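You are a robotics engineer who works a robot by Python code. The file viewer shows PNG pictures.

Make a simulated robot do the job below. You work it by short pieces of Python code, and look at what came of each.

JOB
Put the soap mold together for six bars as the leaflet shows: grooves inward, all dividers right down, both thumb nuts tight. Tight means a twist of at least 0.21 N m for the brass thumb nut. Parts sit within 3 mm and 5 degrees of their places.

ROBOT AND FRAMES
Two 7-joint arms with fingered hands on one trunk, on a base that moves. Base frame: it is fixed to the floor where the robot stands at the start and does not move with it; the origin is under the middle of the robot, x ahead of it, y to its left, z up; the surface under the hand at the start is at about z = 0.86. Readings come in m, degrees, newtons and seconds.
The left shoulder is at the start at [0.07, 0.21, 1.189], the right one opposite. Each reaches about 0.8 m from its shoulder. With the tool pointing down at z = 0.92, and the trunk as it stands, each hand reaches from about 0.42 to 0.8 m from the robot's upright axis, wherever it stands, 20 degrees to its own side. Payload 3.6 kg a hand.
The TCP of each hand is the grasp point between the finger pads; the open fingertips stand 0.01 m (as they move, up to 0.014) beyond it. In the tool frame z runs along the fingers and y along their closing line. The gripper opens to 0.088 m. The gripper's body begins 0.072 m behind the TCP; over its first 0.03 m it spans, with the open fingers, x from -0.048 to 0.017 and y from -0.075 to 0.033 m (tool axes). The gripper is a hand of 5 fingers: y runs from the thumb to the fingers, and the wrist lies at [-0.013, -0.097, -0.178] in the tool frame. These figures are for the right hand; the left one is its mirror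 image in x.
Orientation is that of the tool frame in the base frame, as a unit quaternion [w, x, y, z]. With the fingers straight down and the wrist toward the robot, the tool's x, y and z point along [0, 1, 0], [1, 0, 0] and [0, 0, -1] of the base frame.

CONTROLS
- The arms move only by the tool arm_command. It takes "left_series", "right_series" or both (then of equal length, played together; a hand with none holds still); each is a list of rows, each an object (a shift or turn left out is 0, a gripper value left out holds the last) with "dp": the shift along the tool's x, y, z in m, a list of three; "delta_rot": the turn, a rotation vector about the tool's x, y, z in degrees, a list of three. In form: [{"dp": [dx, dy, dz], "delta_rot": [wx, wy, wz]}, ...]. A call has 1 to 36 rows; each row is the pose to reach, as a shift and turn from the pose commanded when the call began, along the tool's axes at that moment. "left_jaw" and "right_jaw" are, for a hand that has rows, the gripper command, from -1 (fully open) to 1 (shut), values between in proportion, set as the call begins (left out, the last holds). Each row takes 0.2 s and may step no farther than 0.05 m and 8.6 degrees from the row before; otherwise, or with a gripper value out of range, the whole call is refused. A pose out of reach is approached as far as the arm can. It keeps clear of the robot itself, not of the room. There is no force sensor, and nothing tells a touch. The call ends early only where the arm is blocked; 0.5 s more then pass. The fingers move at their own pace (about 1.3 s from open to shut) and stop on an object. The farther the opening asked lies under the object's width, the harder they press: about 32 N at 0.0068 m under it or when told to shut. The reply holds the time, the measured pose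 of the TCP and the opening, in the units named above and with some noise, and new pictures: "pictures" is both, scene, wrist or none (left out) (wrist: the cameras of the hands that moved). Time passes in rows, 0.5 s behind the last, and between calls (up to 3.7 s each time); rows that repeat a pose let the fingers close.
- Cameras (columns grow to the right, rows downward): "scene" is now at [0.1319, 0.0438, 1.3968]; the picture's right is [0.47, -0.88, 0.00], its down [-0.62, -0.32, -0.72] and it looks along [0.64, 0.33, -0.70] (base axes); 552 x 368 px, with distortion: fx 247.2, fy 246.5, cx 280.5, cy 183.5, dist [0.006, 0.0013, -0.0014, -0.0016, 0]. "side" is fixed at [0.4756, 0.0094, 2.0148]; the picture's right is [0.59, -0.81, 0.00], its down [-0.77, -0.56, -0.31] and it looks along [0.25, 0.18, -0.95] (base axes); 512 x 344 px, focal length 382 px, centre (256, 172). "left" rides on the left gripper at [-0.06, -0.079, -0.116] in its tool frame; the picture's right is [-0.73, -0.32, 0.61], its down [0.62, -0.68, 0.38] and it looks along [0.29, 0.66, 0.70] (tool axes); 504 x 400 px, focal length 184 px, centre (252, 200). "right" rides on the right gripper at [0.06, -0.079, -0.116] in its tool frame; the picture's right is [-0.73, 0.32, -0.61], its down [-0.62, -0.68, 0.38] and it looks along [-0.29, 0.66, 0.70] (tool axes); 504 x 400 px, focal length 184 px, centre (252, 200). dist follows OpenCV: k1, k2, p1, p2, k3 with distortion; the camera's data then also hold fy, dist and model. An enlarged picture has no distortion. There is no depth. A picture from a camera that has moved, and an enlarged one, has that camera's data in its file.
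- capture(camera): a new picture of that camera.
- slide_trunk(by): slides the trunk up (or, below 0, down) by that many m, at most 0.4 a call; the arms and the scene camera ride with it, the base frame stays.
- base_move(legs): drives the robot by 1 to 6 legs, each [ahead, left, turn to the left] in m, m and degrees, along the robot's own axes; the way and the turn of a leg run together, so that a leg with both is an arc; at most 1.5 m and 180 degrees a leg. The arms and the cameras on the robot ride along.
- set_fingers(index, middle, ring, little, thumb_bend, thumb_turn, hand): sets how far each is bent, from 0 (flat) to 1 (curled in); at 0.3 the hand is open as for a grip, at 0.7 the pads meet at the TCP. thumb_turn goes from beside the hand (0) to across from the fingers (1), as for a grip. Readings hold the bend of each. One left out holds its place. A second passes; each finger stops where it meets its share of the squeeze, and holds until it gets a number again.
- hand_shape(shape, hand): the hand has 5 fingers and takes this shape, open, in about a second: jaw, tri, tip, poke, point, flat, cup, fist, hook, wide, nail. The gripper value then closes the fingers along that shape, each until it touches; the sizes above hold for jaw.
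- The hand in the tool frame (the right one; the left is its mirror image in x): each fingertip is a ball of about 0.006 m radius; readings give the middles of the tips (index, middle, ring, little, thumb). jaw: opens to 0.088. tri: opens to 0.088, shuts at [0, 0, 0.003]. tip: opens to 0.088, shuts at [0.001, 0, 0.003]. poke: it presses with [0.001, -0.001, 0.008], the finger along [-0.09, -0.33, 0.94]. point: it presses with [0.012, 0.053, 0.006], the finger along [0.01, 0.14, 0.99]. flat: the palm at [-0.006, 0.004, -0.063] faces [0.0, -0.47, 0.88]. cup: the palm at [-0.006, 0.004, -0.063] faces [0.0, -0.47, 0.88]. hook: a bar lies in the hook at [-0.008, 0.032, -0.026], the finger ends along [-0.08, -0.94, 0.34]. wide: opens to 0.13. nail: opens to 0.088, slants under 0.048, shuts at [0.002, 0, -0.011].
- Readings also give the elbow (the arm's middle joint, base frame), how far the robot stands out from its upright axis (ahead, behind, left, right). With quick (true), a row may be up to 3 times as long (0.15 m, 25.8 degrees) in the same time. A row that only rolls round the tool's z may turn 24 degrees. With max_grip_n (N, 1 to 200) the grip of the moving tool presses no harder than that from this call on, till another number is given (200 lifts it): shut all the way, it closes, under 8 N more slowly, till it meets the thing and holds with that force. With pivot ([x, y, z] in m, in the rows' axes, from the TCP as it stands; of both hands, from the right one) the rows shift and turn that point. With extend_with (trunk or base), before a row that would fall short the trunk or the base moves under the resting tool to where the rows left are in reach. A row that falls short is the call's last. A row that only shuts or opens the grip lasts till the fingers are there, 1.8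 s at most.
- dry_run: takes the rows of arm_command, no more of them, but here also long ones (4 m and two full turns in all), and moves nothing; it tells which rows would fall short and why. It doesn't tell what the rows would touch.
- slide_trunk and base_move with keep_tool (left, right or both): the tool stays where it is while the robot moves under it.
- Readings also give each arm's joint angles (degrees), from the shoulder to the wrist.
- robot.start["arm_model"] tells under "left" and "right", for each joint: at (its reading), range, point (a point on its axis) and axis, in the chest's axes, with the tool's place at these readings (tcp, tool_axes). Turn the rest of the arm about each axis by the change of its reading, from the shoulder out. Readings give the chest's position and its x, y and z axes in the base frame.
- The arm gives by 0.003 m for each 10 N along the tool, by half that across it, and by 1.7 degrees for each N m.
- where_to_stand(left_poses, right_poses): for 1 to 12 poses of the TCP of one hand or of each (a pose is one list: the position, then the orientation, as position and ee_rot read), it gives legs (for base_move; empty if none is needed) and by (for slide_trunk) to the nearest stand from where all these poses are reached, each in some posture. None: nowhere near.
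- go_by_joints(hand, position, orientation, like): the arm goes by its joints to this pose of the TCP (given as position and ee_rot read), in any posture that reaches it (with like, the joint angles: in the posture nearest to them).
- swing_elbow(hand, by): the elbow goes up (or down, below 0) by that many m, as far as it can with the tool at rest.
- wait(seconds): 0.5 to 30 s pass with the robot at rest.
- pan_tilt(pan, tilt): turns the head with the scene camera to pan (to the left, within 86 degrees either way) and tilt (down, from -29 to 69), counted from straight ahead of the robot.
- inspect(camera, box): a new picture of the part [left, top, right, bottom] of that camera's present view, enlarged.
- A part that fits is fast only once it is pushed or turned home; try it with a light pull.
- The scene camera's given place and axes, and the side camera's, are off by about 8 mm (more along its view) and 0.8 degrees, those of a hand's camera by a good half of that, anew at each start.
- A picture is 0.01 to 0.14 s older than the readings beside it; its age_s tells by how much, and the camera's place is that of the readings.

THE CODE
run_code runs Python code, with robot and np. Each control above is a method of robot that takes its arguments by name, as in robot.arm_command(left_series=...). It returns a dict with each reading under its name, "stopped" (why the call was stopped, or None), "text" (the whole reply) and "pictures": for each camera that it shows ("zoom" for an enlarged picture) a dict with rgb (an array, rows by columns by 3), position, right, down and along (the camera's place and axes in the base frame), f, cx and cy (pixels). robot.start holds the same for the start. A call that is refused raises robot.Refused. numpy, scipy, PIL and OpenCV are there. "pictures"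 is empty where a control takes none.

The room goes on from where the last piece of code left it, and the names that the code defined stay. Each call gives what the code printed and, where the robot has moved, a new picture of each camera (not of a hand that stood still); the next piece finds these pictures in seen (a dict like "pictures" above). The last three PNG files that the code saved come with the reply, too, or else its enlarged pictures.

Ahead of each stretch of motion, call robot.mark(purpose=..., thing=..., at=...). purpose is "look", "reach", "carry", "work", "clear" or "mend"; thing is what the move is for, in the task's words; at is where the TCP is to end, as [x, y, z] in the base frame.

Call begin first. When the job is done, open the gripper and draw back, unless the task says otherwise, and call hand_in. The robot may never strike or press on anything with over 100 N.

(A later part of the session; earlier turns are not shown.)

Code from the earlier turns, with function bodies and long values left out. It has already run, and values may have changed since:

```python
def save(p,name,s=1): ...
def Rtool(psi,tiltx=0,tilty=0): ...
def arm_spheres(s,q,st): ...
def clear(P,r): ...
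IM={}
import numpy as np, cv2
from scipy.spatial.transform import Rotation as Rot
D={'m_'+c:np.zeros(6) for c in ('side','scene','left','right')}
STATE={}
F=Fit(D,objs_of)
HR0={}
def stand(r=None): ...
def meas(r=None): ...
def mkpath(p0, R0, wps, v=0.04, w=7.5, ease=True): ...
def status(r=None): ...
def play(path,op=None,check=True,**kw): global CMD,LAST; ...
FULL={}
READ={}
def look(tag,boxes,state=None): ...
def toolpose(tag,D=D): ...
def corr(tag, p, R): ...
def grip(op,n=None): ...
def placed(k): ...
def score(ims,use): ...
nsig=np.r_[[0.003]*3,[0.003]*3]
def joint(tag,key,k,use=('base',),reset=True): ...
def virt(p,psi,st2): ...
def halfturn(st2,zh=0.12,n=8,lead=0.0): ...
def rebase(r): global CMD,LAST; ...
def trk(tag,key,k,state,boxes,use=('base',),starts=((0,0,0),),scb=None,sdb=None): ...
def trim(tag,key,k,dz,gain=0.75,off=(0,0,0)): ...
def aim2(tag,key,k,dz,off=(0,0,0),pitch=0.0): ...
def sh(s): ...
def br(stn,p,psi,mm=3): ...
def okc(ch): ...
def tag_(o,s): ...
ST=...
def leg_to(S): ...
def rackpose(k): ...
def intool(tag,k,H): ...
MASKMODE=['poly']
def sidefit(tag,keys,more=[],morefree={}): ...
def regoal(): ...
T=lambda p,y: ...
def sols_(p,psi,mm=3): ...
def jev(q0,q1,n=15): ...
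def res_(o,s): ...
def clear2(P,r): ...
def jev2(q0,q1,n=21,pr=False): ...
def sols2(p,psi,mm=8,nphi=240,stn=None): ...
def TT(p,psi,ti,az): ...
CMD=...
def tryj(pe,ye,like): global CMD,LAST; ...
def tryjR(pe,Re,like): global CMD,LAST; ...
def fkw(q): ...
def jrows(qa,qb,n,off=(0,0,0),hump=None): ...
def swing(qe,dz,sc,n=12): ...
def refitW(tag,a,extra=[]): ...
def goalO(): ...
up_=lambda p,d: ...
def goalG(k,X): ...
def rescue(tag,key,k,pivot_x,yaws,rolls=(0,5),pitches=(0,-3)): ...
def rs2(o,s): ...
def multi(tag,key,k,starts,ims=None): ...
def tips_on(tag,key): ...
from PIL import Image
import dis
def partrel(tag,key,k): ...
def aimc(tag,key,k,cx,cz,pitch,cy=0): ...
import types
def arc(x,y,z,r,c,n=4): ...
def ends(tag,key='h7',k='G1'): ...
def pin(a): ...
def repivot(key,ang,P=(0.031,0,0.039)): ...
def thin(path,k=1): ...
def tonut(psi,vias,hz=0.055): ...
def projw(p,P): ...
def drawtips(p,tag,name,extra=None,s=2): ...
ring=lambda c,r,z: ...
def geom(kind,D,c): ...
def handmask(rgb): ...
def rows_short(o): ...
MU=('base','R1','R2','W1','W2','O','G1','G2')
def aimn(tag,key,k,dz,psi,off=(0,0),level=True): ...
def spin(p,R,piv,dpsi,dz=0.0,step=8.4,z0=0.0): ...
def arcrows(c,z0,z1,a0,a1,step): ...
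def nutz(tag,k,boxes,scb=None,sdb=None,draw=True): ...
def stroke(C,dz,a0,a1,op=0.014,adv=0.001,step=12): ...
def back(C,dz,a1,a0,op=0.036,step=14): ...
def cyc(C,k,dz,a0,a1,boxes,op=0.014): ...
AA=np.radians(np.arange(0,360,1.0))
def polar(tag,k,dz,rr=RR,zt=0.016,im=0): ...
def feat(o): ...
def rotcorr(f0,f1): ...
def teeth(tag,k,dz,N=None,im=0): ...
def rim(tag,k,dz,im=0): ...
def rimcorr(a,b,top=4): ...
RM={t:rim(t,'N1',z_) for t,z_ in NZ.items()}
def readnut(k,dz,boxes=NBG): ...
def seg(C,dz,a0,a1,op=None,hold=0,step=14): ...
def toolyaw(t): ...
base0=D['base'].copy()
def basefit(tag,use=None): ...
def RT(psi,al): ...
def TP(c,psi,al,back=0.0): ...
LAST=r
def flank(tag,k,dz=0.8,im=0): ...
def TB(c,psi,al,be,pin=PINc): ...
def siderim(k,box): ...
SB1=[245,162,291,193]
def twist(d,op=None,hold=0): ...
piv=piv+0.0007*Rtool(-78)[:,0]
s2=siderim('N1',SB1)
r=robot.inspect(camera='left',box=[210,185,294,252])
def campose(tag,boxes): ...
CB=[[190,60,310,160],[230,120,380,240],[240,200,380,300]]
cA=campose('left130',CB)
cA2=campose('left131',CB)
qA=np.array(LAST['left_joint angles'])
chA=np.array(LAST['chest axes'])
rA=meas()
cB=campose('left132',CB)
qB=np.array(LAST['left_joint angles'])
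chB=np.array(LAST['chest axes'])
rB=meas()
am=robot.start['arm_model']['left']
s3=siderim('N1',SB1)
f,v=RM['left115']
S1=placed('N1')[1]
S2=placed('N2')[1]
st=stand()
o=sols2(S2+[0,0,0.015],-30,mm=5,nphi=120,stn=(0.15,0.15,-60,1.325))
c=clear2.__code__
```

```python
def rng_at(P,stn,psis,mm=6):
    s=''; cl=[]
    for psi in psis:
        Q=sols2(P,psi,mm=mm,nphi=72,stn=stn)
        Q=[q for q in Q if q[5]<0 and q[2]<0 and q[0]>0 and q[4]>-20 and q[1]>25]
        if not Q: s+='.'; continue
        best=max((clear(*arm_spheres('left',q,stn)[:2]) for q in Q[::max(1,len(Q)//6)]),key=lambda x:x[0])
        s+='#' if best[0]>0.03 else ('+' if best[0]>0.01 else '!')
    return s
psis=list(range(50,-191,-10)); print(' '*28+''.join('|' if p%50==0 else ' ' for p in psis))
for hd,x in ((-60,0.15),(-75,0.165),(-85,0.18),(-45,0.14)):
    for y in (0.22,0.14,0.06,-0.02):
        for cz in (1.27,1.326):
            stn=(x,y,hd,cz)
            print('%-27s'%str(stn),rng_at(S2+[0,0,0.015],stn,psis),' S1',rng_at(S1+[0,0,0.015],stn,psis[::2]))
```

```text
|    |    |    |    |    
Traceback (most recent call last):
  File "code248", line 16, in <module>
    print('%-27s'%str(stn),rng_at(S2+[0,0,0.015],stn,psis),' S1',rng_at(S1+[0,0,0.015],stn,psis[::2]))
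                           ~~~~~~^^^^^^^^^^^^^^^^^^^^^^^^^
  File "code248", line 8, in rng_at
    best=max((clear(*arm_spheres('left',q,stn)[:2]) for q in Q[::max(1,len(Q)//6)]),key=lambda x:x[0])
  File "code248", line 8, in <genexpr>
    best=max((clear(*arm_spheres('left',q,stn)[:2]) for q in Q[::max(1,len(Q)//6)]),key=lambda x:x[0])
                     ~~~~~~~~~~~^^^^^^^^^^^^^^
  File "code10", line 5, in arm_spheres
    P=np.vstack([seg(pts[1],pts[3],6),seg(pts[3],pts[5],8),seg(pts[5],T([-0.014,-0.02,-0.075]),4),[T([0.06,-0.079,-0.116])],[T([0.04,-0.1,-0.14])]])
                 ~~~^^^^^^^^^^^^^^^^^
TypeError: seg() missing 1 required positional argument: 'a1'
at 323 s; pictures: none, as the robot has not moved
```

```python
turnseg=seg
def seg(a,b,n): return np.linspace(np.array(a,float),np.array(b,float),n)
P,r_=arm_spheres('left',np.array(LAST['left_joint angles']),st)[:2]; print(len(P),len(r_))
mine={'back','stroke','spin','twist','rim','ring','polar','feat','cyc','flank','ends','th','RT','TP','TB','PIN','CB','AL','RR','AA','RM','FE','NZ','KC','K1','C1','sn','ts','rows','fol','pin','teeth','projw','hov','piv','out','w','up','dz','zz','ret','fw','thin','am','xh'}
for k_,v in list(globals().items()):
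    if isinstance(v,types.FunctionType) and v.__code__.co_filename.startswith('code') and int(v.__code__.co_filename[4:])<185:
        gl={i.argval for i in dis.get_instructions(v) if i.opname=='LOAD_GLOBAL'}&mine
        if gl: print(k_,gl)
print(' '*28+''.join('|' if p%50==0 else ' ' for p in psis))
for hd,x in ((-60,0.15),(-75,0.165),(-85,0.18),(-45,0.14)):
    for y in (0.22,0.14,0.06,-0.02):
        for cz in (1.27,1.326):
            stn=(x,y,hd,cz)
            print('%-27s'%str(stn),rng_at(S2+[0,0,0.015],stn,psis),' S1',rng_at(S1+[0,0,0.015],stn,psis[::2]))
```

```text
20 20
                            |    |    |    |    |    
(0.15, 0.22, -60, 1.27)     .###############.........  S1 ..####+++#...
(0.15, 0.22, -60, 1.326)    .##############..........  S1 ...###+++##..
(0.15, 0.14, -60, 1.27)     #################........  S1 .#####+++##..
(0.15, 0.14, -60, 1.326)    ################.........  S1 .#####+++#...
(0.15, 0.06, -60, 1.27)     ..#######..######........  S1 ######+++#...
(0.15, 0.06, -60, 1.326)    #################........  S1 ######+++##..
(0.15, -0.02, -60, 1.27)    ..###############........  S1 ######+++....
(0.15, -0.02, -60, 1.326)   #####.###########........  S1 ######+++#...
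(0.165, 0.22, -75, 1.27)    .########.#..#####.......  S1 ######+++###.
(0.165, 0.22, -75, 1.326)   #################........  S1 ######+++###.
(0.165, 0.14, -75, 1.27)    ....##############.......  S1 ######+++###.
(0.165, 0.14, -75, 1.326)   #####.#######..###.......  S1 ######+++###.
(0.165, 0.06, -75, 1.27)    .#################.......  S1 ####...++#...
(0.165, 0.06, -75, 1.326)   ###############..#.......  S1 #####.+++##..
(0.165, -0.02, -75, 1.27)   #################........  S1 ###....++...#
(0.165, -0.02, -75, 1.326)  ################.........  S1 ###....++...#
(0.18, 0.22, -85, 1.27)     ...###############.......  S1 #####.+++####
(0.18, 0.22, -85, 1.326)    ####.#########...#.......  S1 ######+++####
(0.18, 0.14, -85, 1.27)     ##################.......  S1 ####....+###.
(0.18, 0.14, -85, 1.326)    #################........  S1 ####....+###.
(0.18, 0.06, -85, 1.27)     ##################.......  S1 ###......#...
(0.18, 0.06, -85, 1.326)    #################........  S1 ###.....+#...
(0.18, -0.02, -85, 1.27)    #################........  S1 ##..........#
(0.18, -0.02, -85, 1.326)   #################........  S1 #............
(0.14, 0.22, -45, 1.27)     .....#######.............  S1 ..####+++#...
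(0.14, 0.22, -45, 1.326)    .......####..............  S1 .#####+++##..
(0.14, 0.14, -45, 1.27)     ..#############..........  S1 ..####+.+#...
(0.14, 0.14, -45, 1.326)    ..############...........  S1 .####.+++##..
(0.14, 0.06, -45, 1.27)     ################.........  S1 .#####+++....
(0.14, 0.06, -45, 1.326)    ###############..........  S1 .#####+++#...
(0.14, -0.02, -45, 1.27)    ################.........  S1 ######+++....
(0.14, -0.02, -45, 1.326)   ###############..........  S1 ######++.....
at 323 s; pictures: none, as the robot has not moved
```

```python
N2p=np.array([0.626,0.4853,0.8702]); DY=0.18
p0,R0=CMD[0].copy(),CMD[1].copy(); sh=np.array([0,DY,0])
res=[]
for psn in (-85,-70,-50,-30):
    for psv in (-85,-60):
        pa=mkpath(p0,R0,[(p0-R0[:,2]*0.02+[0,0,0.015],R0),(np.array([0.70,0.28,1.01]),RT(psv,30)),(np.array([0.645,0.43,0.97]),RT(psn,6)),T(N2p+[0,0,0.045],psn)],v=0.045,w=8)
        fol=[T(N2p+[0,0,0.013],psn),T(N2p+[0,0,0.06],psn),T([0.67,0.42,1.0],psn),T([0.72,0.34,1.04],psn),T(np.array([0.80,0.05,1.03])+sh,psn*0.7),T(S2+sh+[0,0,0.04],-20)]+[T(S2+sh+[0,0,0.015],x) for x in (-20,-60,-100,-60,-20,20,45,0,-50,-100)]
        o=okc(pa+fol); print(psn,psv,len(pa),o[1][:170])
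```

```text
-85 -85 11 every row is in reach
-85 -60 13 every row is in reach
-70 -85 11 every row is in reach
-70 -60 12 every row is in reach
-50 -85 13 row 20, 21, 22, 23, 24, 25, 26, 27, 28, 29 (row 20: joint 1 at its end (1 is at the shoulder); short by 0.003 m and 0.0 degrees; another posture of the arm reaches the la
-50 -60 12 every row is in reach
-30 -85 15 every row is in reach
-30 -60 13 every row is in reach
at 323 s; pictures: scene, side
```

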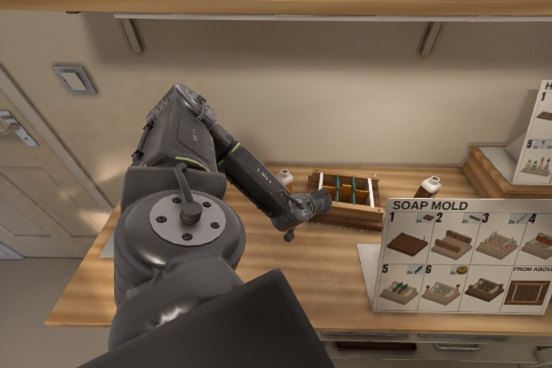

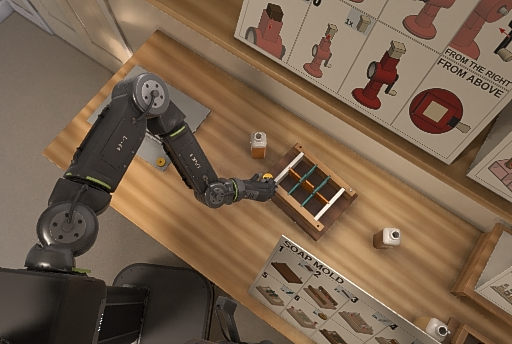

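```python
PSN=-70
pa=mkpath(p0,R0,[(p0-R0[:,2]*0.02+[0,0,0.015],R0),(np.array([0.70,0.28,1.01]),RT(-82,30)),(np.array([0.645,0.43,0.97]),RT(PSN,6)),T(N2p+[0,0,0.045],PSN)],v=0.045,w=8)
fol=[T(N2p+[0,0,0.013],PSN),T(N2p+[0,0,0.06],PSN),T([0.67,0.42,1.0],PSN),T([0.72,0.34,1.04],PSN),T(np.array([0.80,0.05,1.03])+sh,PSN*0.7),T(S2+sh+[0,0,0.04],-20)]+[T(S2+sh+[0,0,0.015],x) for x in (-20,-60,-100,-60,-20,20,45,0,-50,-100)]
o=okc(pa+fol); print(o)
if o[0]:
    robot.mark(purpose='reach',thing='second brass thumb nut',at=[float(x) for x in N2p+[0,0,0.013]])
    play(pa)
    r=robot.hand_shape(shape='tri',hand='left'); LAST=r; status(r)
    MASKMODE[0]='auto'
    look('left133',[[225,195,309,262],[190,130,350,300]],ST)
    ims=IM['left133']
    F.run([FULL['left133']]+ims,{'n_left133':(None,nsig),'N2':(None,np.array([0.002,0.002,0.0002,1e-4,1e-4,1e-4]))},rads=(14,10,6,4,3,2),use=['N2','tray'])
    print(np.round(D['n_left133']*1000,2),np.round(D['N2'],4))
    Rt,tt=toolpose('left133'); Rn,tn=rackpose('N2'); print(tn,np.round(Rt.T@(tn-tt)*1000,2), np.round(tt-meas()[0],4))
    F.draw(ims[0],'d1.png',2,['N2','tray'])
    s4=siderim('N1',SB1); save(IM[s4][0],'d3.png',2)
```

```text
(True, 'every row is in reach')
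t 326.2 stopped: None | tcp [0.6225 0.4849 0.9145] yaw -69.61 | err mm [-3.5 -0.4 -0.7] deg [-0.17  0.32  0.39] | open 0.0378 | q [74.9, 132.2, -141.3, 106.5, 2.7, 20.6, 48.1] chest [0.1507, 0.3032, 1.3238]
t 327.1 stopped: None | tcp [0.6228 0.4849 0.9145] yaw -69.61 | err mm [-3.2 -0.4 -0.7] deg [-0.17  0.32  0.39] | open 0.0846 | q [74.8, 132.1, -141.2, 106.5, 2.7, 20.5, 48.2] chest [0.1508, 0.3032, 1.3238]
[('left133', 89, 0.14), ('left133', 116, 0.62), ('left133', 74, 0.27)]
[ 0.01  1.97  0.02 -0.58 -0.18  0.27] [ 0.6261  0.4853  0.0001  0.      0.     -0.    ]
[0.6261 0.4853 0.8703] [ 0.89  0.33 42.28] [ 0.0026  0.0006 -0.002 ]
sd4 tooth phase -2.25 rel base 11.18 amp 0.07 n 360 | base [819.2  64.9] 82.56
at 327 s; pictures: scene, left, side, d1.png, d3.png
```

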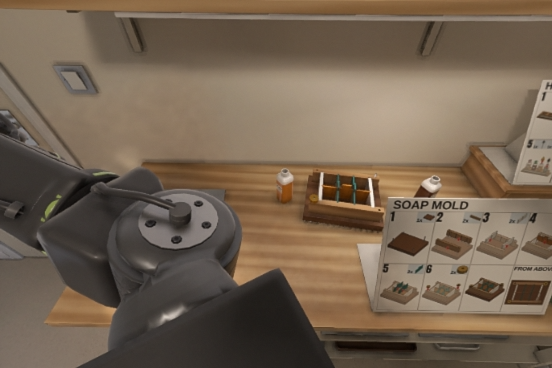

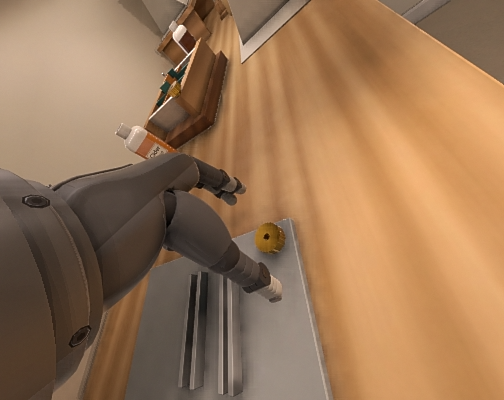

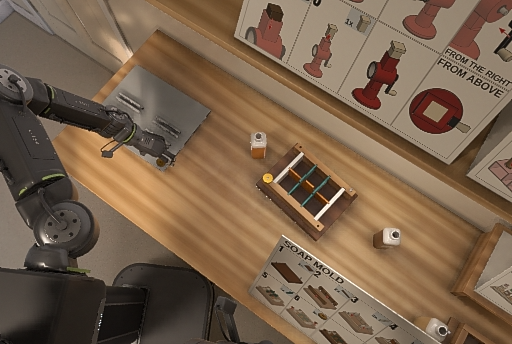

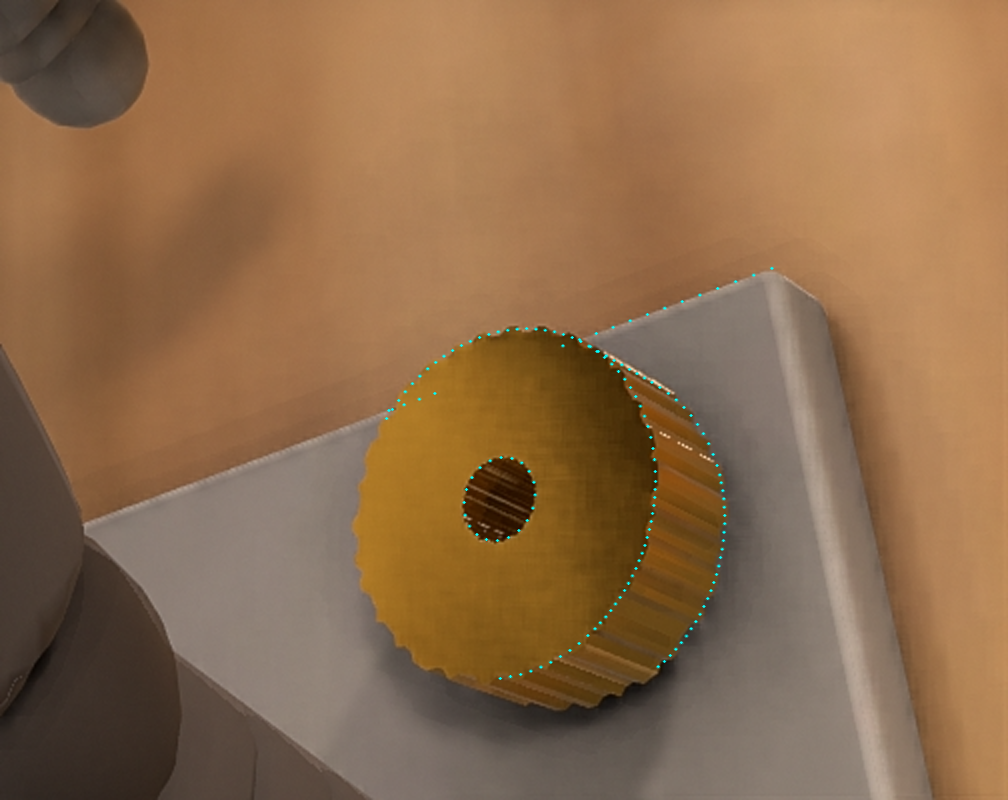

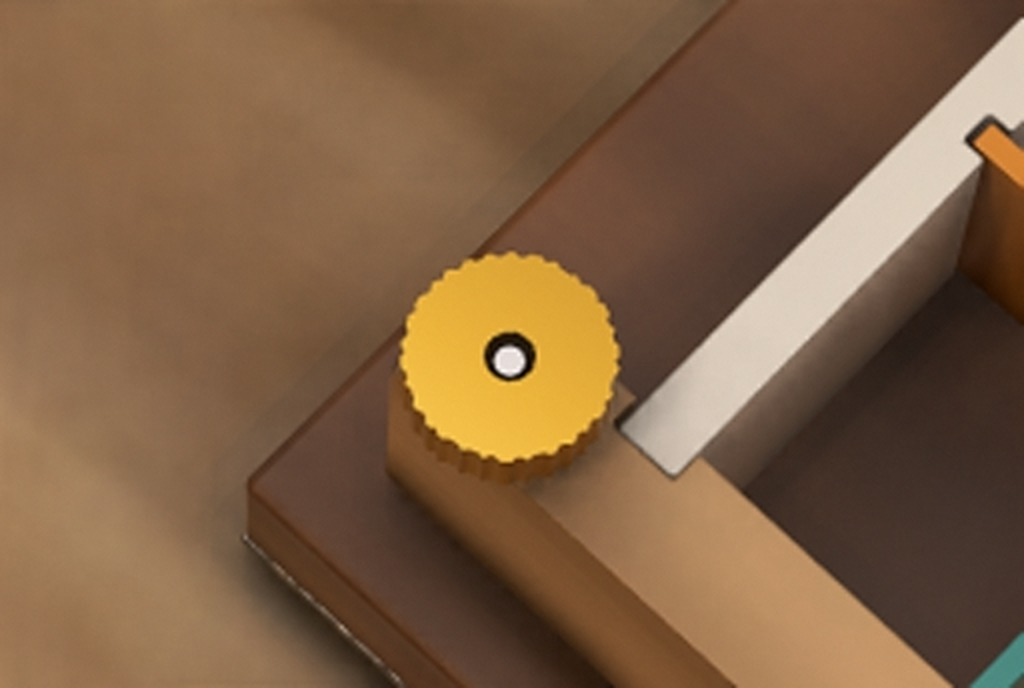

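```python
Rw=Rtool(PSN)
pg,Rgp=corr('left133',tn-Rw@np.array([0.0008,-0.0002,0.0132]),Rw)
print(np.round(pg,4),np.round(CMD[0],4))
robot.mark(purpose='reach',thing='second brass thumb nut',at=[float(x) for x in pg])
play([(pg+[0,0,0.020],Rgp),(pg+[0,0,0.009],Rgp),(pg+[0,0,0.002],Rgp),(pg,Rgp)],op=0.042)
grip(0.014)
print(LAST['left_fingertips'],LAST['left_bend'])
MASKMODE[0]='nut'
look('left134',[[215,190,299,257],[190,150,350,300]],ST)
F.run([FULL['left134']]+IM['left134'],{'n_left134':(D['n_left133'].copy(),np.array([0.001]*3+[0.002]*3)),'N2':(None,np.array([0.003,0.003,0.0002,1e-4,1e-4,1e-4]))},rads=(14,10,6,4,3,2),use=['N2','tray'])
Rt,tt=toolpose('left134'); Rn,tn=rackpose('N2')
HR0['h9']=np.diag([1.,-1,-1]); up=HR0['h9'].T@Rt.T@np.array([0,0,1.]); w=np.cross([0,0,1.],up)
D['h9']=np.r_[Rt.T@(tn-tt),w]; print(np.round(D['h9']*1000,2))
F.draw(IM['left134'][0],'d1.png',2,['N2','tray'])
p0,R0=CMD[0].copy(),CMD[1].copy()
for pv_,ps0 in ((-70,-20),(-70,20),(-85,-20),(-85,20),(-50,20)):
    pa=mkpath(p0,R0,[(p0+[0,0,0.035],R0),T([0.67,0.42,0.99],pv_),T([0.72,0.34,1.04],pv_)],v=0.045,w=8)
    pb=mkpath(*pa[-1],[T(np.array([0.80,0.05,1.03])+sh,(pv_+ps0)/2),T(S2+sh+[0,0,0.04],ps0)],v=0.045,w=8)
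    fol=[T(S2+sh+[0,0,0.015],x) for x in (ps0,-50,-100,-50,0,45,0,-50,-100)]
    o=okc(pa+pb+fol); print(pv_,ps0,len(pa),len(pb),o[1][:150])
```

```text
[0.626  0.4847 0.8861] [0.626  0.4853 0.9152]
t 328.5 stopped: None | tcp [0.6244 0.4837 0.8865] yaw -70.19 | err mm [-1.6 -1.   0.4] deg [0.05 0.24 0.17] | open 0.0346 | q [85.7, 133.4, -147.3, 102.0, -11.7, 19.7, 57.7] chest [0.152, 0.3038, 1.3285]
t 330.0 stopped: None | tcp [0.6244 0.4836 0.8864] yaw -70.19 | err mm [-1.6 -1.1  0.3] deg [0.05 0.24 0.17] | open 0.0187 | q [85.7, 133.4, -147.3, 102.0, -11.7, 19.7, 57.6] chest [0.152, 0.3039, 1.3285]
[[-0.01, 0.0176, 0.0026], [0.012, 0.0144, 0.0034], [0.0207, -0.0053, -0.0528], [0.0299, -0.0053, -0.0568], [0.0018, -0.0121, 0.0011]] [0.59, 0.62, 0.99, 1.0, 0.61, 1.0]
[('left134', 73, 0.27), ('left134', 46, 0.77), ('left134', 42, 0.72)]
[ 1.61  1.23 14.92 -3.65  2.9   0.  ]
-70 -20 7 8 row 17, 18, 19, 20, 21, 22, 23, 24 (row 17: joint 1, 7 at its end (1 is at the shoulder); short by 0.002 m and 8.0 degrees; another posture of the arm
-70 20 7 13 row 20, 21, 22, 23, 24, 25, 26, 27, 28, 29 (row 20: joint 1 at its end (1 is at the shoulder); short by 0.004 m and 1.0 degrees; another posture of th
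-85 -20 7 10 row 19, 20, 21, 22, 23, 24, 25, 26 (row 19: joint 1, 7 at its end (1 is at the shoulder); short by 0.002 m and 8.0 degrees; another posture of the arm
-85 20 7 15 row 22, 23, 24, 25, 26, 27, 28, 29, 30, 31 (row 22: joint 1 at its end (1 is at the shoulder); short by 0.004 m and 1.0 degrees; another posture of th
-50 20 7 10 every row is in reach
at 330 s; pictures: scene, left, side, d1.png
```

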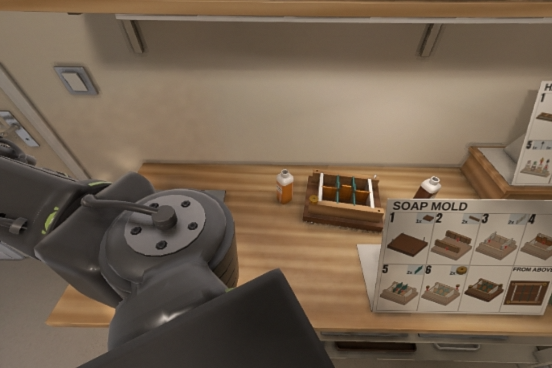

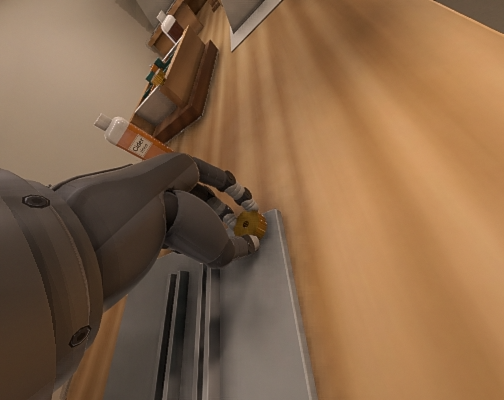

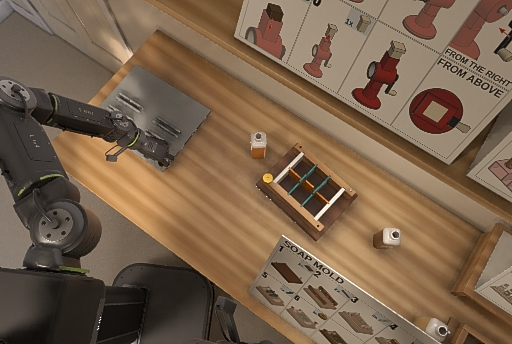

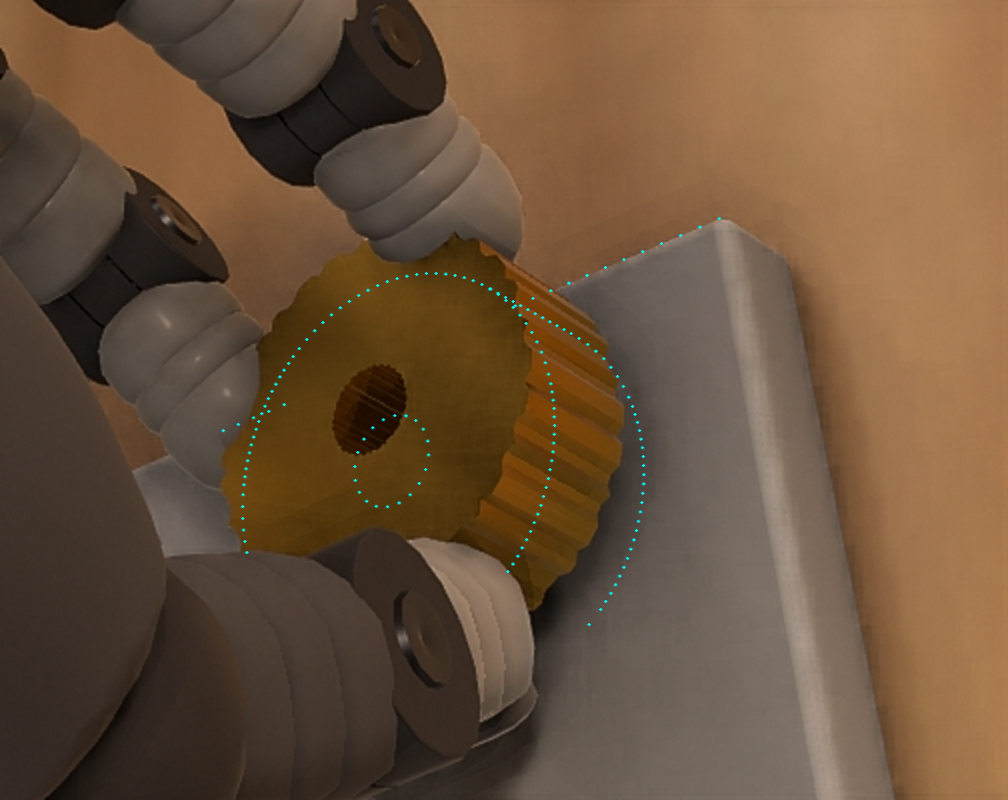

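```python
STATE['left134']['N2']='h9'
def nutfit(tag,key,k,starts):
    best=None; x0=D[key].copy()
    for s in starts:
        D[key][:]=x0+np.r_[np.array(s[:3])*1e-3,np.radians(s[3:])]
        F.run([FULL[tag]]+IM[tag][:1],{key:(None,np.array([0.004,0.004,0.001,0.1,0.1,1e-4]))},rads=(16,10,6,4,3,2),use=['H'+k],verbose=False)
        sc=score(IM[tag][:1],['H'+k]); print(s,np.round(D[key][:3]*1000,1),np.round(np.degrees(D[key][3:]),1),sc)
        if best is None or sc>best[0]: best=(sc,D[key].copy())
    D[key][:]=best[1]
nutfit('left134','h9','N2',[(0,3.5,0,0,0,0),(0,3.5,0,8,0,0),(0,3.5,0,-8,0,0),(0,3,-1,0,0,0)])
F.draw(IM['left134'][0],'d1.png',2,['HN2','tray'])
z=robot.inspect(camera='side',box=[140,143,186,174]); save(z['pictures']['zoom'],'d3.png',2)
```

```text
(0, 3.5, 0, 0, 0, 0) [ 1.9  4.8 14.5] [ 2.8 -1.1  0. ] 44.93077095022998
(0, 3.5, 0, 8, 0, 0) [ 1.8  4.6 14.4] [ 3.4 -1.  -0. ] 42.16324512592358
(0, 3.5, 0, -8, 0, 0) [ 1.9  4.9 14.6] [ 2.5 -1.1  0. ] 43.99944362708315
(0, 3, -1, 0, 0, 0) [ 1.6  4.2 13.9] [ 3.5 -1.1  0. ] 45.71179217156372
at 330 s; pictures: d1.png, d3.png
```

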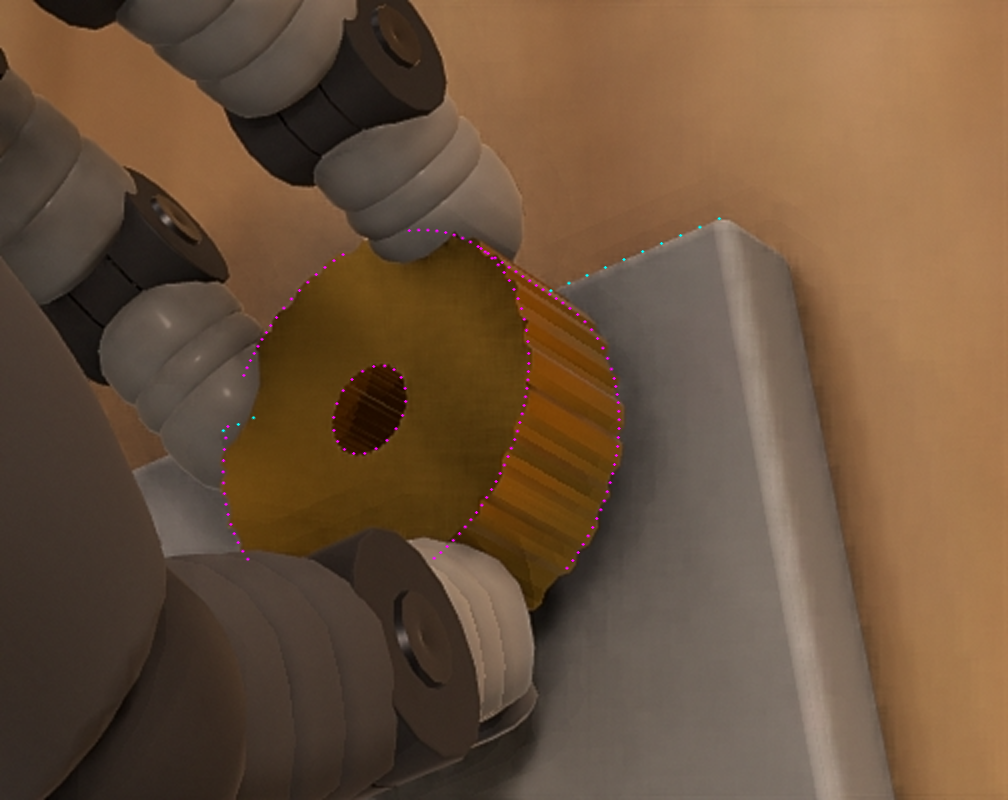

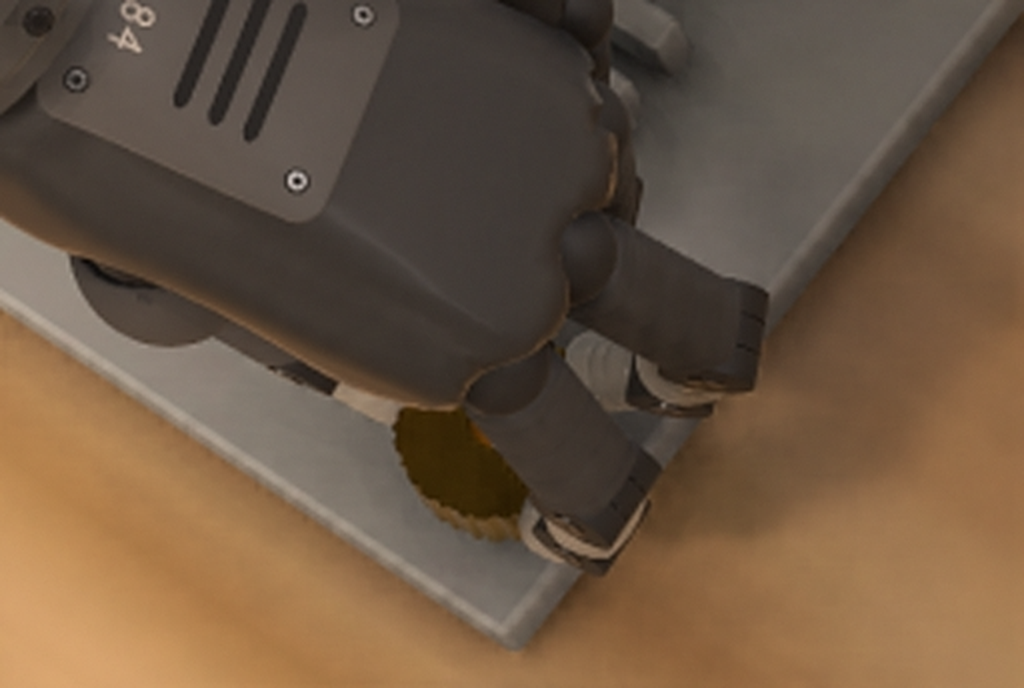

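```python
for pv_,ps0 in ((-50,30),(-40,30),(-30,30),(-20,30)):
    pa=mkpath(p0,R0,[(p0+[0,0,0.035],R0),T([0.67,0.42,0.99],(pv_-70)/2),T([0.72,0.34,1.04],pv_)],v=0.04,w=8)
    pb=mkpath(*pa[-1],[T(np.array([0.80,0.05,1.03])+sh,(pv_+ps0)/2),T(S2+sh+[0,0,0.04],ps0)],v=0.045,w=8)
    fol=[T(S2+sh+[0,0,0.015],x) for x in (ps0,-10,-50,-100,-50,0,45,0,-50,-100)]
    o=okc(pa+pb+fol); print(pv_,ps0,len(pa),len(pb),o[1][:150])
robot.mark(purpose='carry',thing='second brass thumb nut',at=[float(x) for x in S2+[0,0,0.018]])
play([(p0+[0,0,0.008],R0),(p0+[0,0,0.02],R0),(p0+[0,0,0.03],R0)])
print(LAST['left_fingertips'])
ST['N2']='h9'
look('left135',[[215,190,299,257]],ST)
nutfit('left135','h9','N2',[(0,0,0,0,0,0),(0,0,0,8,0,0),(0,0,0,-8,0,0)])
F.draw(IM['left135'][0],'d1.png',2,['HN2'])
```

```text
-50 30 8 11 every row is in reach
-40 30 8 10 every row is in reach
-30 30 8 9 every row is in reach
-20 30 9 8 every row is in reach
t 331.3 stopped: None | tcp [0.623  0.4845 0.9159] yaw -70.19 | err mm [-3.  -0.2 -0.2] deg [0.18 0.14 0.17] | open 0.0195 | q [78.5, 134.7, -141.2, 106.9, -10.9, 19.6, 58.9] chest [0.152, 0.3039, 1.3284]
[[-0.0079, 0.0188, 0.0035], [0.0082, 0.0131, 0.0022], [0.0206, -0.0039, -0.0545], [0.0312, -0.0051, -0.0599], [0.0001, -0.0141, 0.0022]]
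(0, 0, 0, 0, 0, 0) [ 1.3  4.4 14. ] [ 3.  -3.1 -0. ] 7.639052047716972
(0, 0, 0, 8, 0, 0) [-1.1  6.8 13.7] [ 7.3 10.3  0. ] 9.531029932127453
(0, 0, 0, -8, 0, 0) [ 0.9  2.7 14.1] [-2.7 -2.4 -0. ] 14.64402436571124
at 331 s; pictures: scene, left, side, d1.png
```

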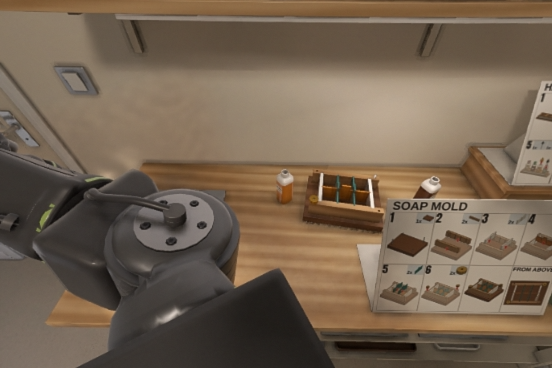

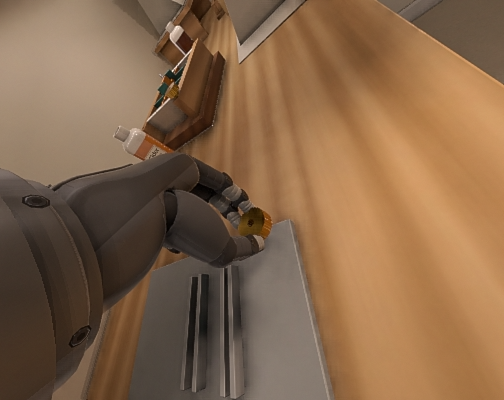

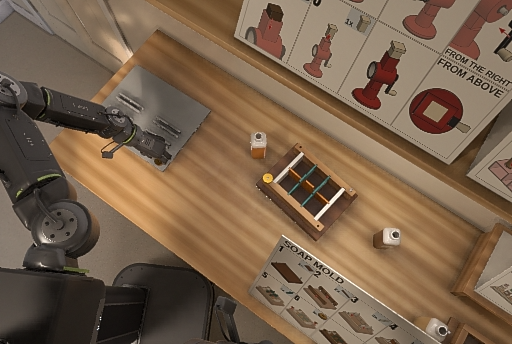

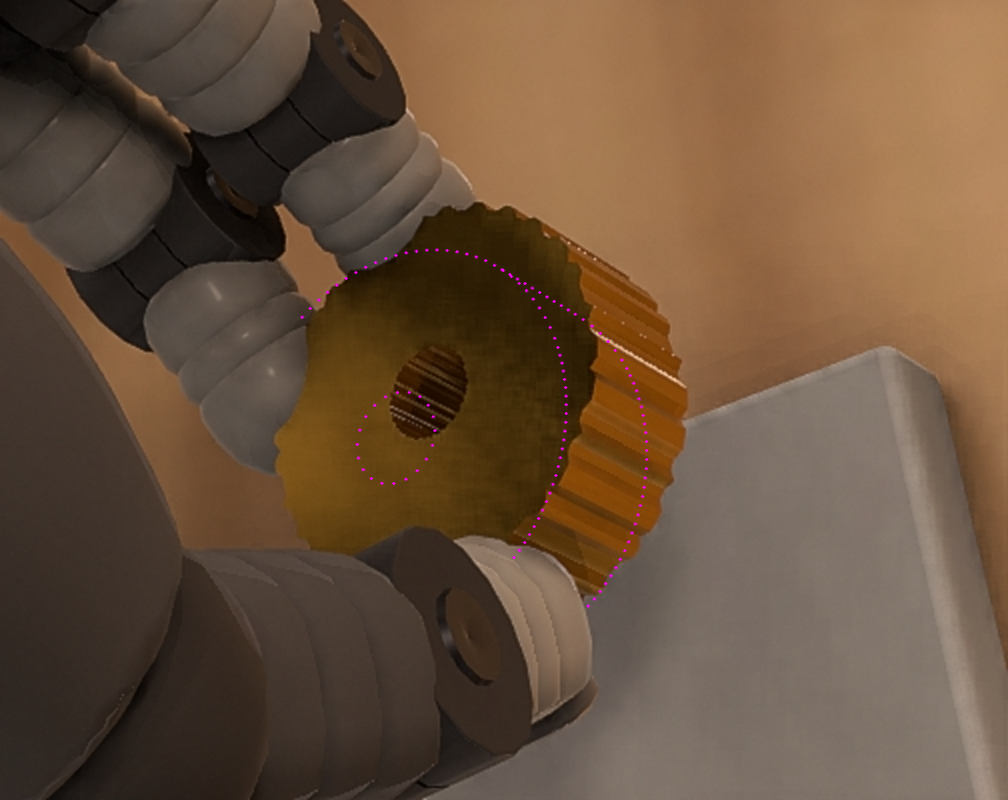

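```python
fr=[]
for i in range(4):
    r=robot.inspect(camera='left',box=[215,190,299,257]); fr.append(r['pictures']['zoom']['rgb']); print(r.get('time_s'),r['pictures']['zoom']['age_s'])
Image.fromarray(np.vstack([np.hstack(fr[:2]),np.hstack(fr[2:])])).save('d2.png')
look('left136',[[215,190,299,257]],ST)
nutfit('left136','h9','N2',[(-3,2,0,0,0,0),(-3,2,0,8,0,0),(-3,2,0,-8,0,0),(-3,2,0,0,8,0),(-3,2,0,0,-8,0)])
F.draw(IM['left136'][0],'d1.png',2,['HN2'])
```

```text
None 0.045
None 0.045
None 0.045
None 0.045
(-3, 2, 0, 0, 0, 0) [-4.   2.8 13.6] [0.2 0.5 0. ] 44.54617133252371
(-3, 2, 0, 8, 0, 0) [-3.5  2.6 14. ] [ 2.2 -1.1 -0. ] 39.65621152279153
(-3, 2, 0, -8, 0, 0) [-3.   3.4 14.5] [ 0.4 -0.9  0. ] 50.64250585741546
(-3, 2, 0, 0, 8, 0) [-4.1  3.1 13.9] [-0.3  1.6 -0. ] 44.39280455402003
(-3, 2, 0, 0, -8, 0) [-3.5  2.8 14. ] [ 1.1 -0.4  0. ] 40.267571772079485
at 331 s; pictures: d2.png, d1.png
```

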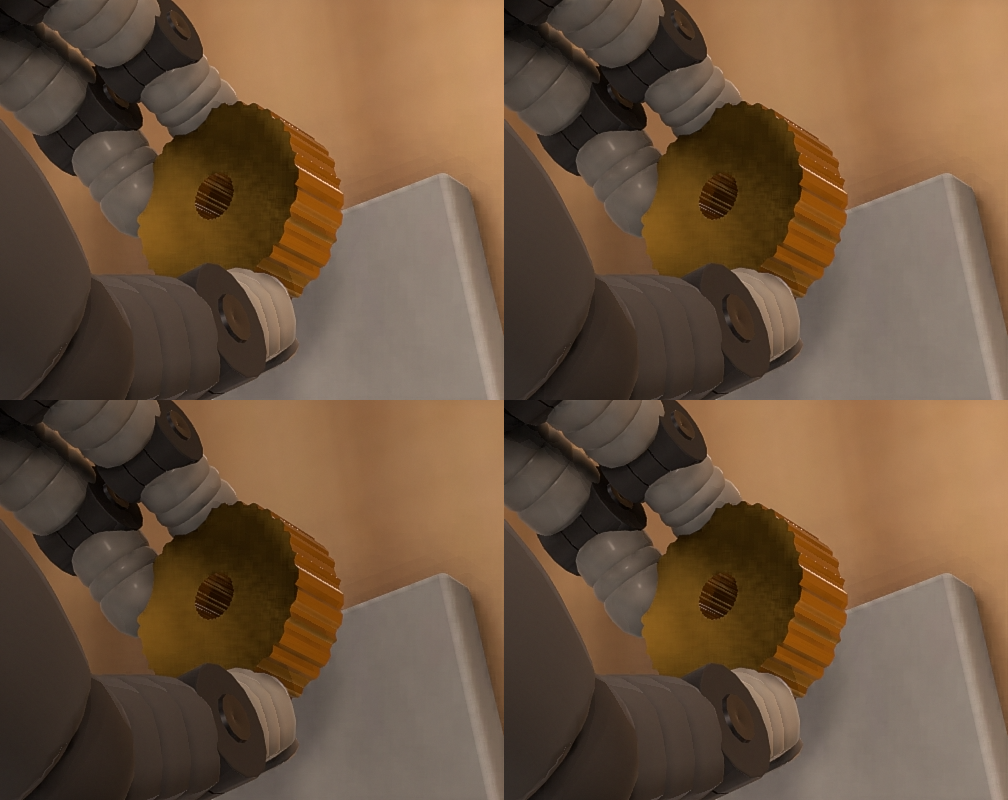

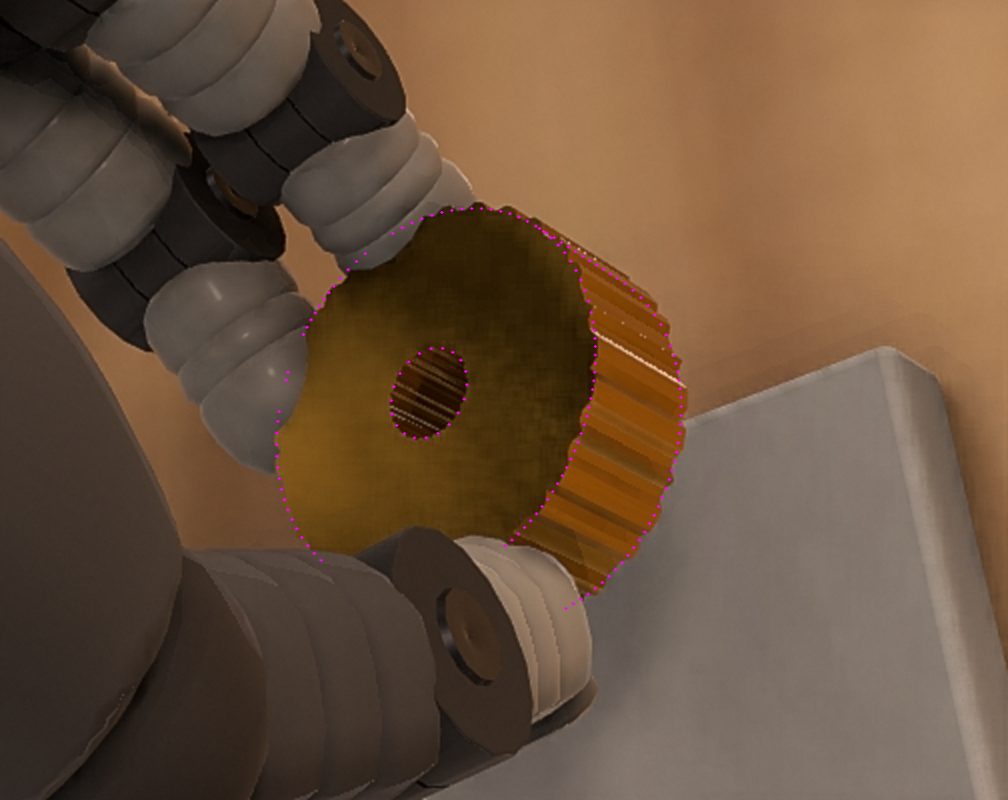

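```python
pd=p0+np.array([0.005,0.006,0.0003])
robot.mark(purpose='mend',thing='second brass thumb nut',at=[float(x) for x in pd])
play([(pd+[0,0,0.014],R0),(pd+[0,0,0.003],R0),(pd,R0)])
print(LAST['left_fingertips'])
grip(0.042)
ST.pop('N2')
MASKMODE[0]='nut'
look('left137',[[215,190,299,257],[190,150,350,300]],ST)
save(IM['left137'][0],'d2.png',2)
best=None
for dx,dy in ((0.002,0.002),(0.006,0.006),(0.0,-0.002),(-0.003,0.0),(0.004,-0.003)):
    D['N2'][:2]=np.array([0.626,0.4853])+[dx,dy]; D['n_left137'][:]=D['n_left134']
    F.run([FULL['left137']]+IM['left137'],{'n_left137':(D['n_left134'].copy(),np.array([0.001]*3+[0.002]*3)),'N2':(None,np.array([0.004,0.004,0.0002,1e-4,1e-4,1e-4]))},rads=(20,14,10,6,4,3,2),use=['N2','tray'],verbose=False)
    sc=score(IM['left137'][:1],['N2']); print(np.round(D['N2'][:2],4),sc)
    if best is None or sc>best[0]: best=(sc,D['N2'].copy(),D['n_left137'].copy())
D['N2'][:]=best[1]; D['n_left137'][:]=best[2]
Rt,tt=toolpose('left137'); Rn,tn=rackpose('N2'); print(tn,np.round(Rt.T@(tn-tt)*1000,2),LAST['left_fingertips'])
F.draw(IM['left137'][0],'d1.png',2,['N2','tray'])
```

```text
t 332.4 stopped: None | tcp [0.6277 0.4904 0.8859] yaw -70.19 | err mm [-3.3 -0.3 -0.5] deg [0.05 0.24 0.17] | open 0.0192 | q [85.6, 133.3, -147.2, 100.5, -10.7, 21.1, 56.8] chest [0.1518, 0.3038, 1.3285]
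[[-0.0079, 0.0188, 0.0035], [0.0075, 0.0136, 0.0028], [0.0206, -0.0039, -0.0545], [0.0312, -0.0051, -0.0599], [0.0001, -0.0141, 0.0022]]
t 333.8 stopped: None | tcp [0.6279 0.4905 0.886 ] yaw -70.19 | err mm [-3.1 -0.2 -0.4] deg [0.05 0.24 0.17] | open 0.0418 | q [85.5, 133.2, -147.1, 100.6, -10.7, 21.1, 56.8] chest [0.152, 0.3039, 1.3285]
[0.6244 0.4878] 52.054541975885314
[0.6345 0.4909] 3.7358423938947887
[0.6243 0.4878] 52.0166141663799
[0.6241 0.4878] 52.04404389689935
[0.6306 0.4828] 11.78961379512518
[0.6244 0.4878 0.8703] [-4.59  1.63 14.62] [[-0.0072, 0.0273, 0.0039], [0.0073, 0.0275, 0.003], [0.0207, -0.0046, -0.0491], [0.031, -0.0073, -0.0534], [-0.0002, -0.0288, 0.0019]]
at 334 s; pictures: scene, left, side, d2.png, d1.png
```

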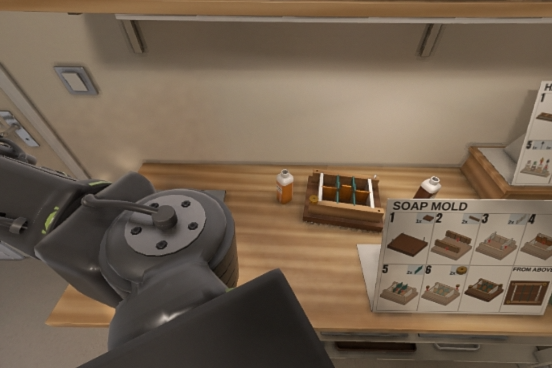

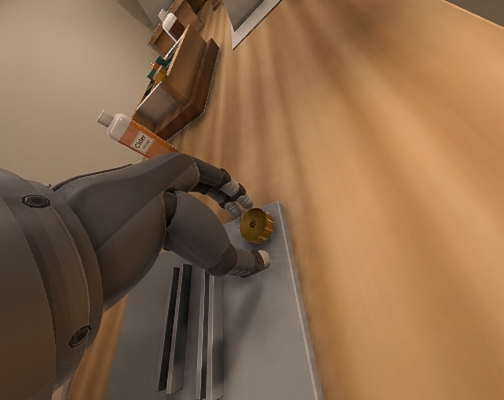

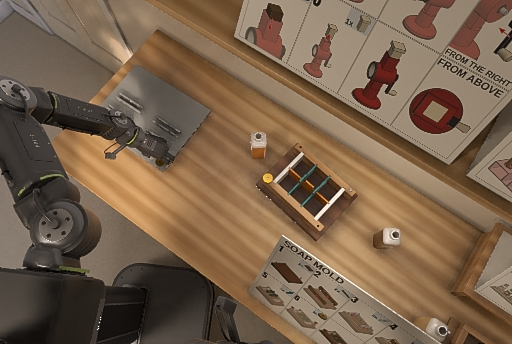

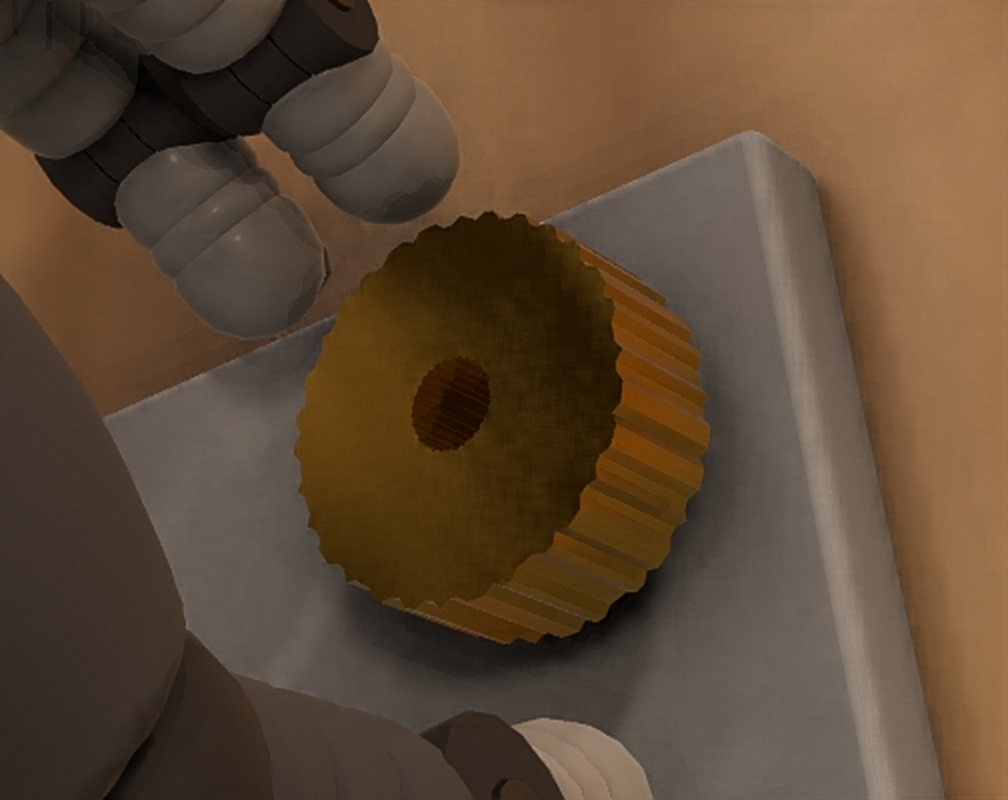

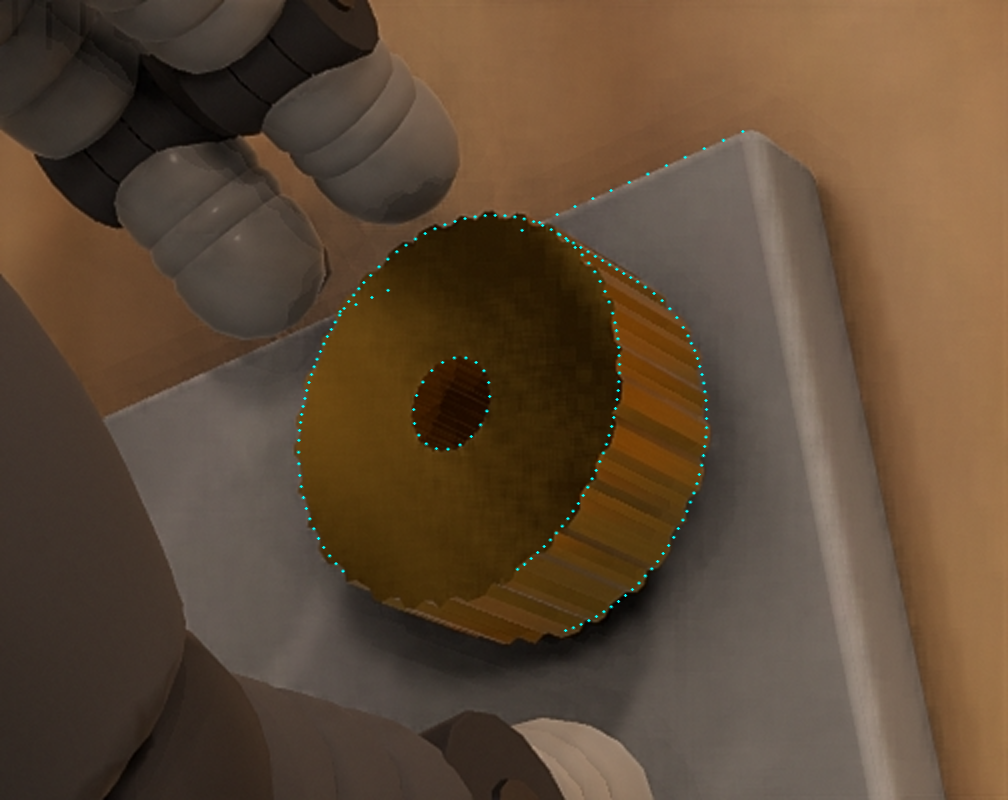

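```python
pg,Rgp=corr('left137',tn-Rw@np.array([0.0014,-0.0003,0.0124]),Rw)
print(np.round(pg,4),np.round(CMD[0],4))
robot.mark(purpose='reach',thing='second brass thumb nut',at=[float(x) for x in pg])
play([(pg,Rgp),(pg,Rgp)])
grip(0.020); print(LAST['left_fingertips'])
grip(0.015); print(LAST['left_fingertips'])
look('left138',[[215,190,299,257],[190,150,350,300]],ST)
F.run([FULL['left138']]+IM['left138'],{'n_left138':(D['n_left137'].copy(),np.array([0.001]*3+[0.002]*3)),'N2':(None,np.array([0.003,0.003,0.0002,1e-4,1e-4,1e-4]))},rads=(20,14,10,6,4,3,2),use=['N2','tray'])
Rt,tt=toolpose('left138'); Rn,tn=rackpose('N2')
up=HR0['h9'].T@Rt.T@np.array([0,0,1.]); w=np.cross([0,0,1.],up)
D['h9']=np.r_[Rt.T@(tn-tt),w]; print(np.round(D['h9']*1000,2))
F.draw(IM['left138'][0],'d1.png',2,['N2','tray'])
```

```text
[0.6261 0.4869 0.8842] [0.631  0.4907 0.8864]
t 334.8 stopped: None | tcp [0.6236 0.487  0.8836] yaw -70.19 | err mm [-2.5  0.1 -0.6] deg [-0.17  0.03  0.08] | open 0.042 | q [88.0, 135.8, -146.8, 101.4, -19.7, 21.3, 63.9] chest [0.1514, 0.3037, 1.3268]
t 336.3 stopped: None | tcp [0.6234 0.4871 0.8831] yaw -70.19 | err mm [-2.7  0.2 -1.1] deg [-0.28  0.01  0.08] | open 0.0201 | q [88.1, 135.8, -146.9, 101.2, -19.7, 21.4, 63.8] chest [0.1514, 0.3037, 1.3268]
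[[-0.0089, 0.0164, 0.0033], [0.0081, 0.0172, 0.0025], [0.0215, -0.0062, -0.0518], [0.0294, -0.0067, -0.0562], [-0.0001, -0.0139, 0.0014]]
t 337.1 stopped: None | tcp [0.6234 0.4871 0.8833] yaw -70.19 | err mm [-2.7  0.2 -0.9] deg [-0.28  0.01  0.08] | open 0.0175 | q [88.1, 135.8, -146.9, 101.3, -19.7, 21.4, 63.8] chest [0.1513, 0.3036, 1.3268]
[[-0.0101, 0.0151, 0.0032], [0.0066, 0.0168, 0.003], [0.0199, -0.0036, -0.0539], [0.0312, -0.0044, -0.0584], [0.0006, -0.0154, 0.0018]]
[('left138', 86, 0.17), ('left138', 130, 0.72), ('left138', 80, 0.29)]
[-0.22  1.57 11.78  5.39 -0.47  0.  ]
at 337 s; pictures: scene, left, side, d1.png
```

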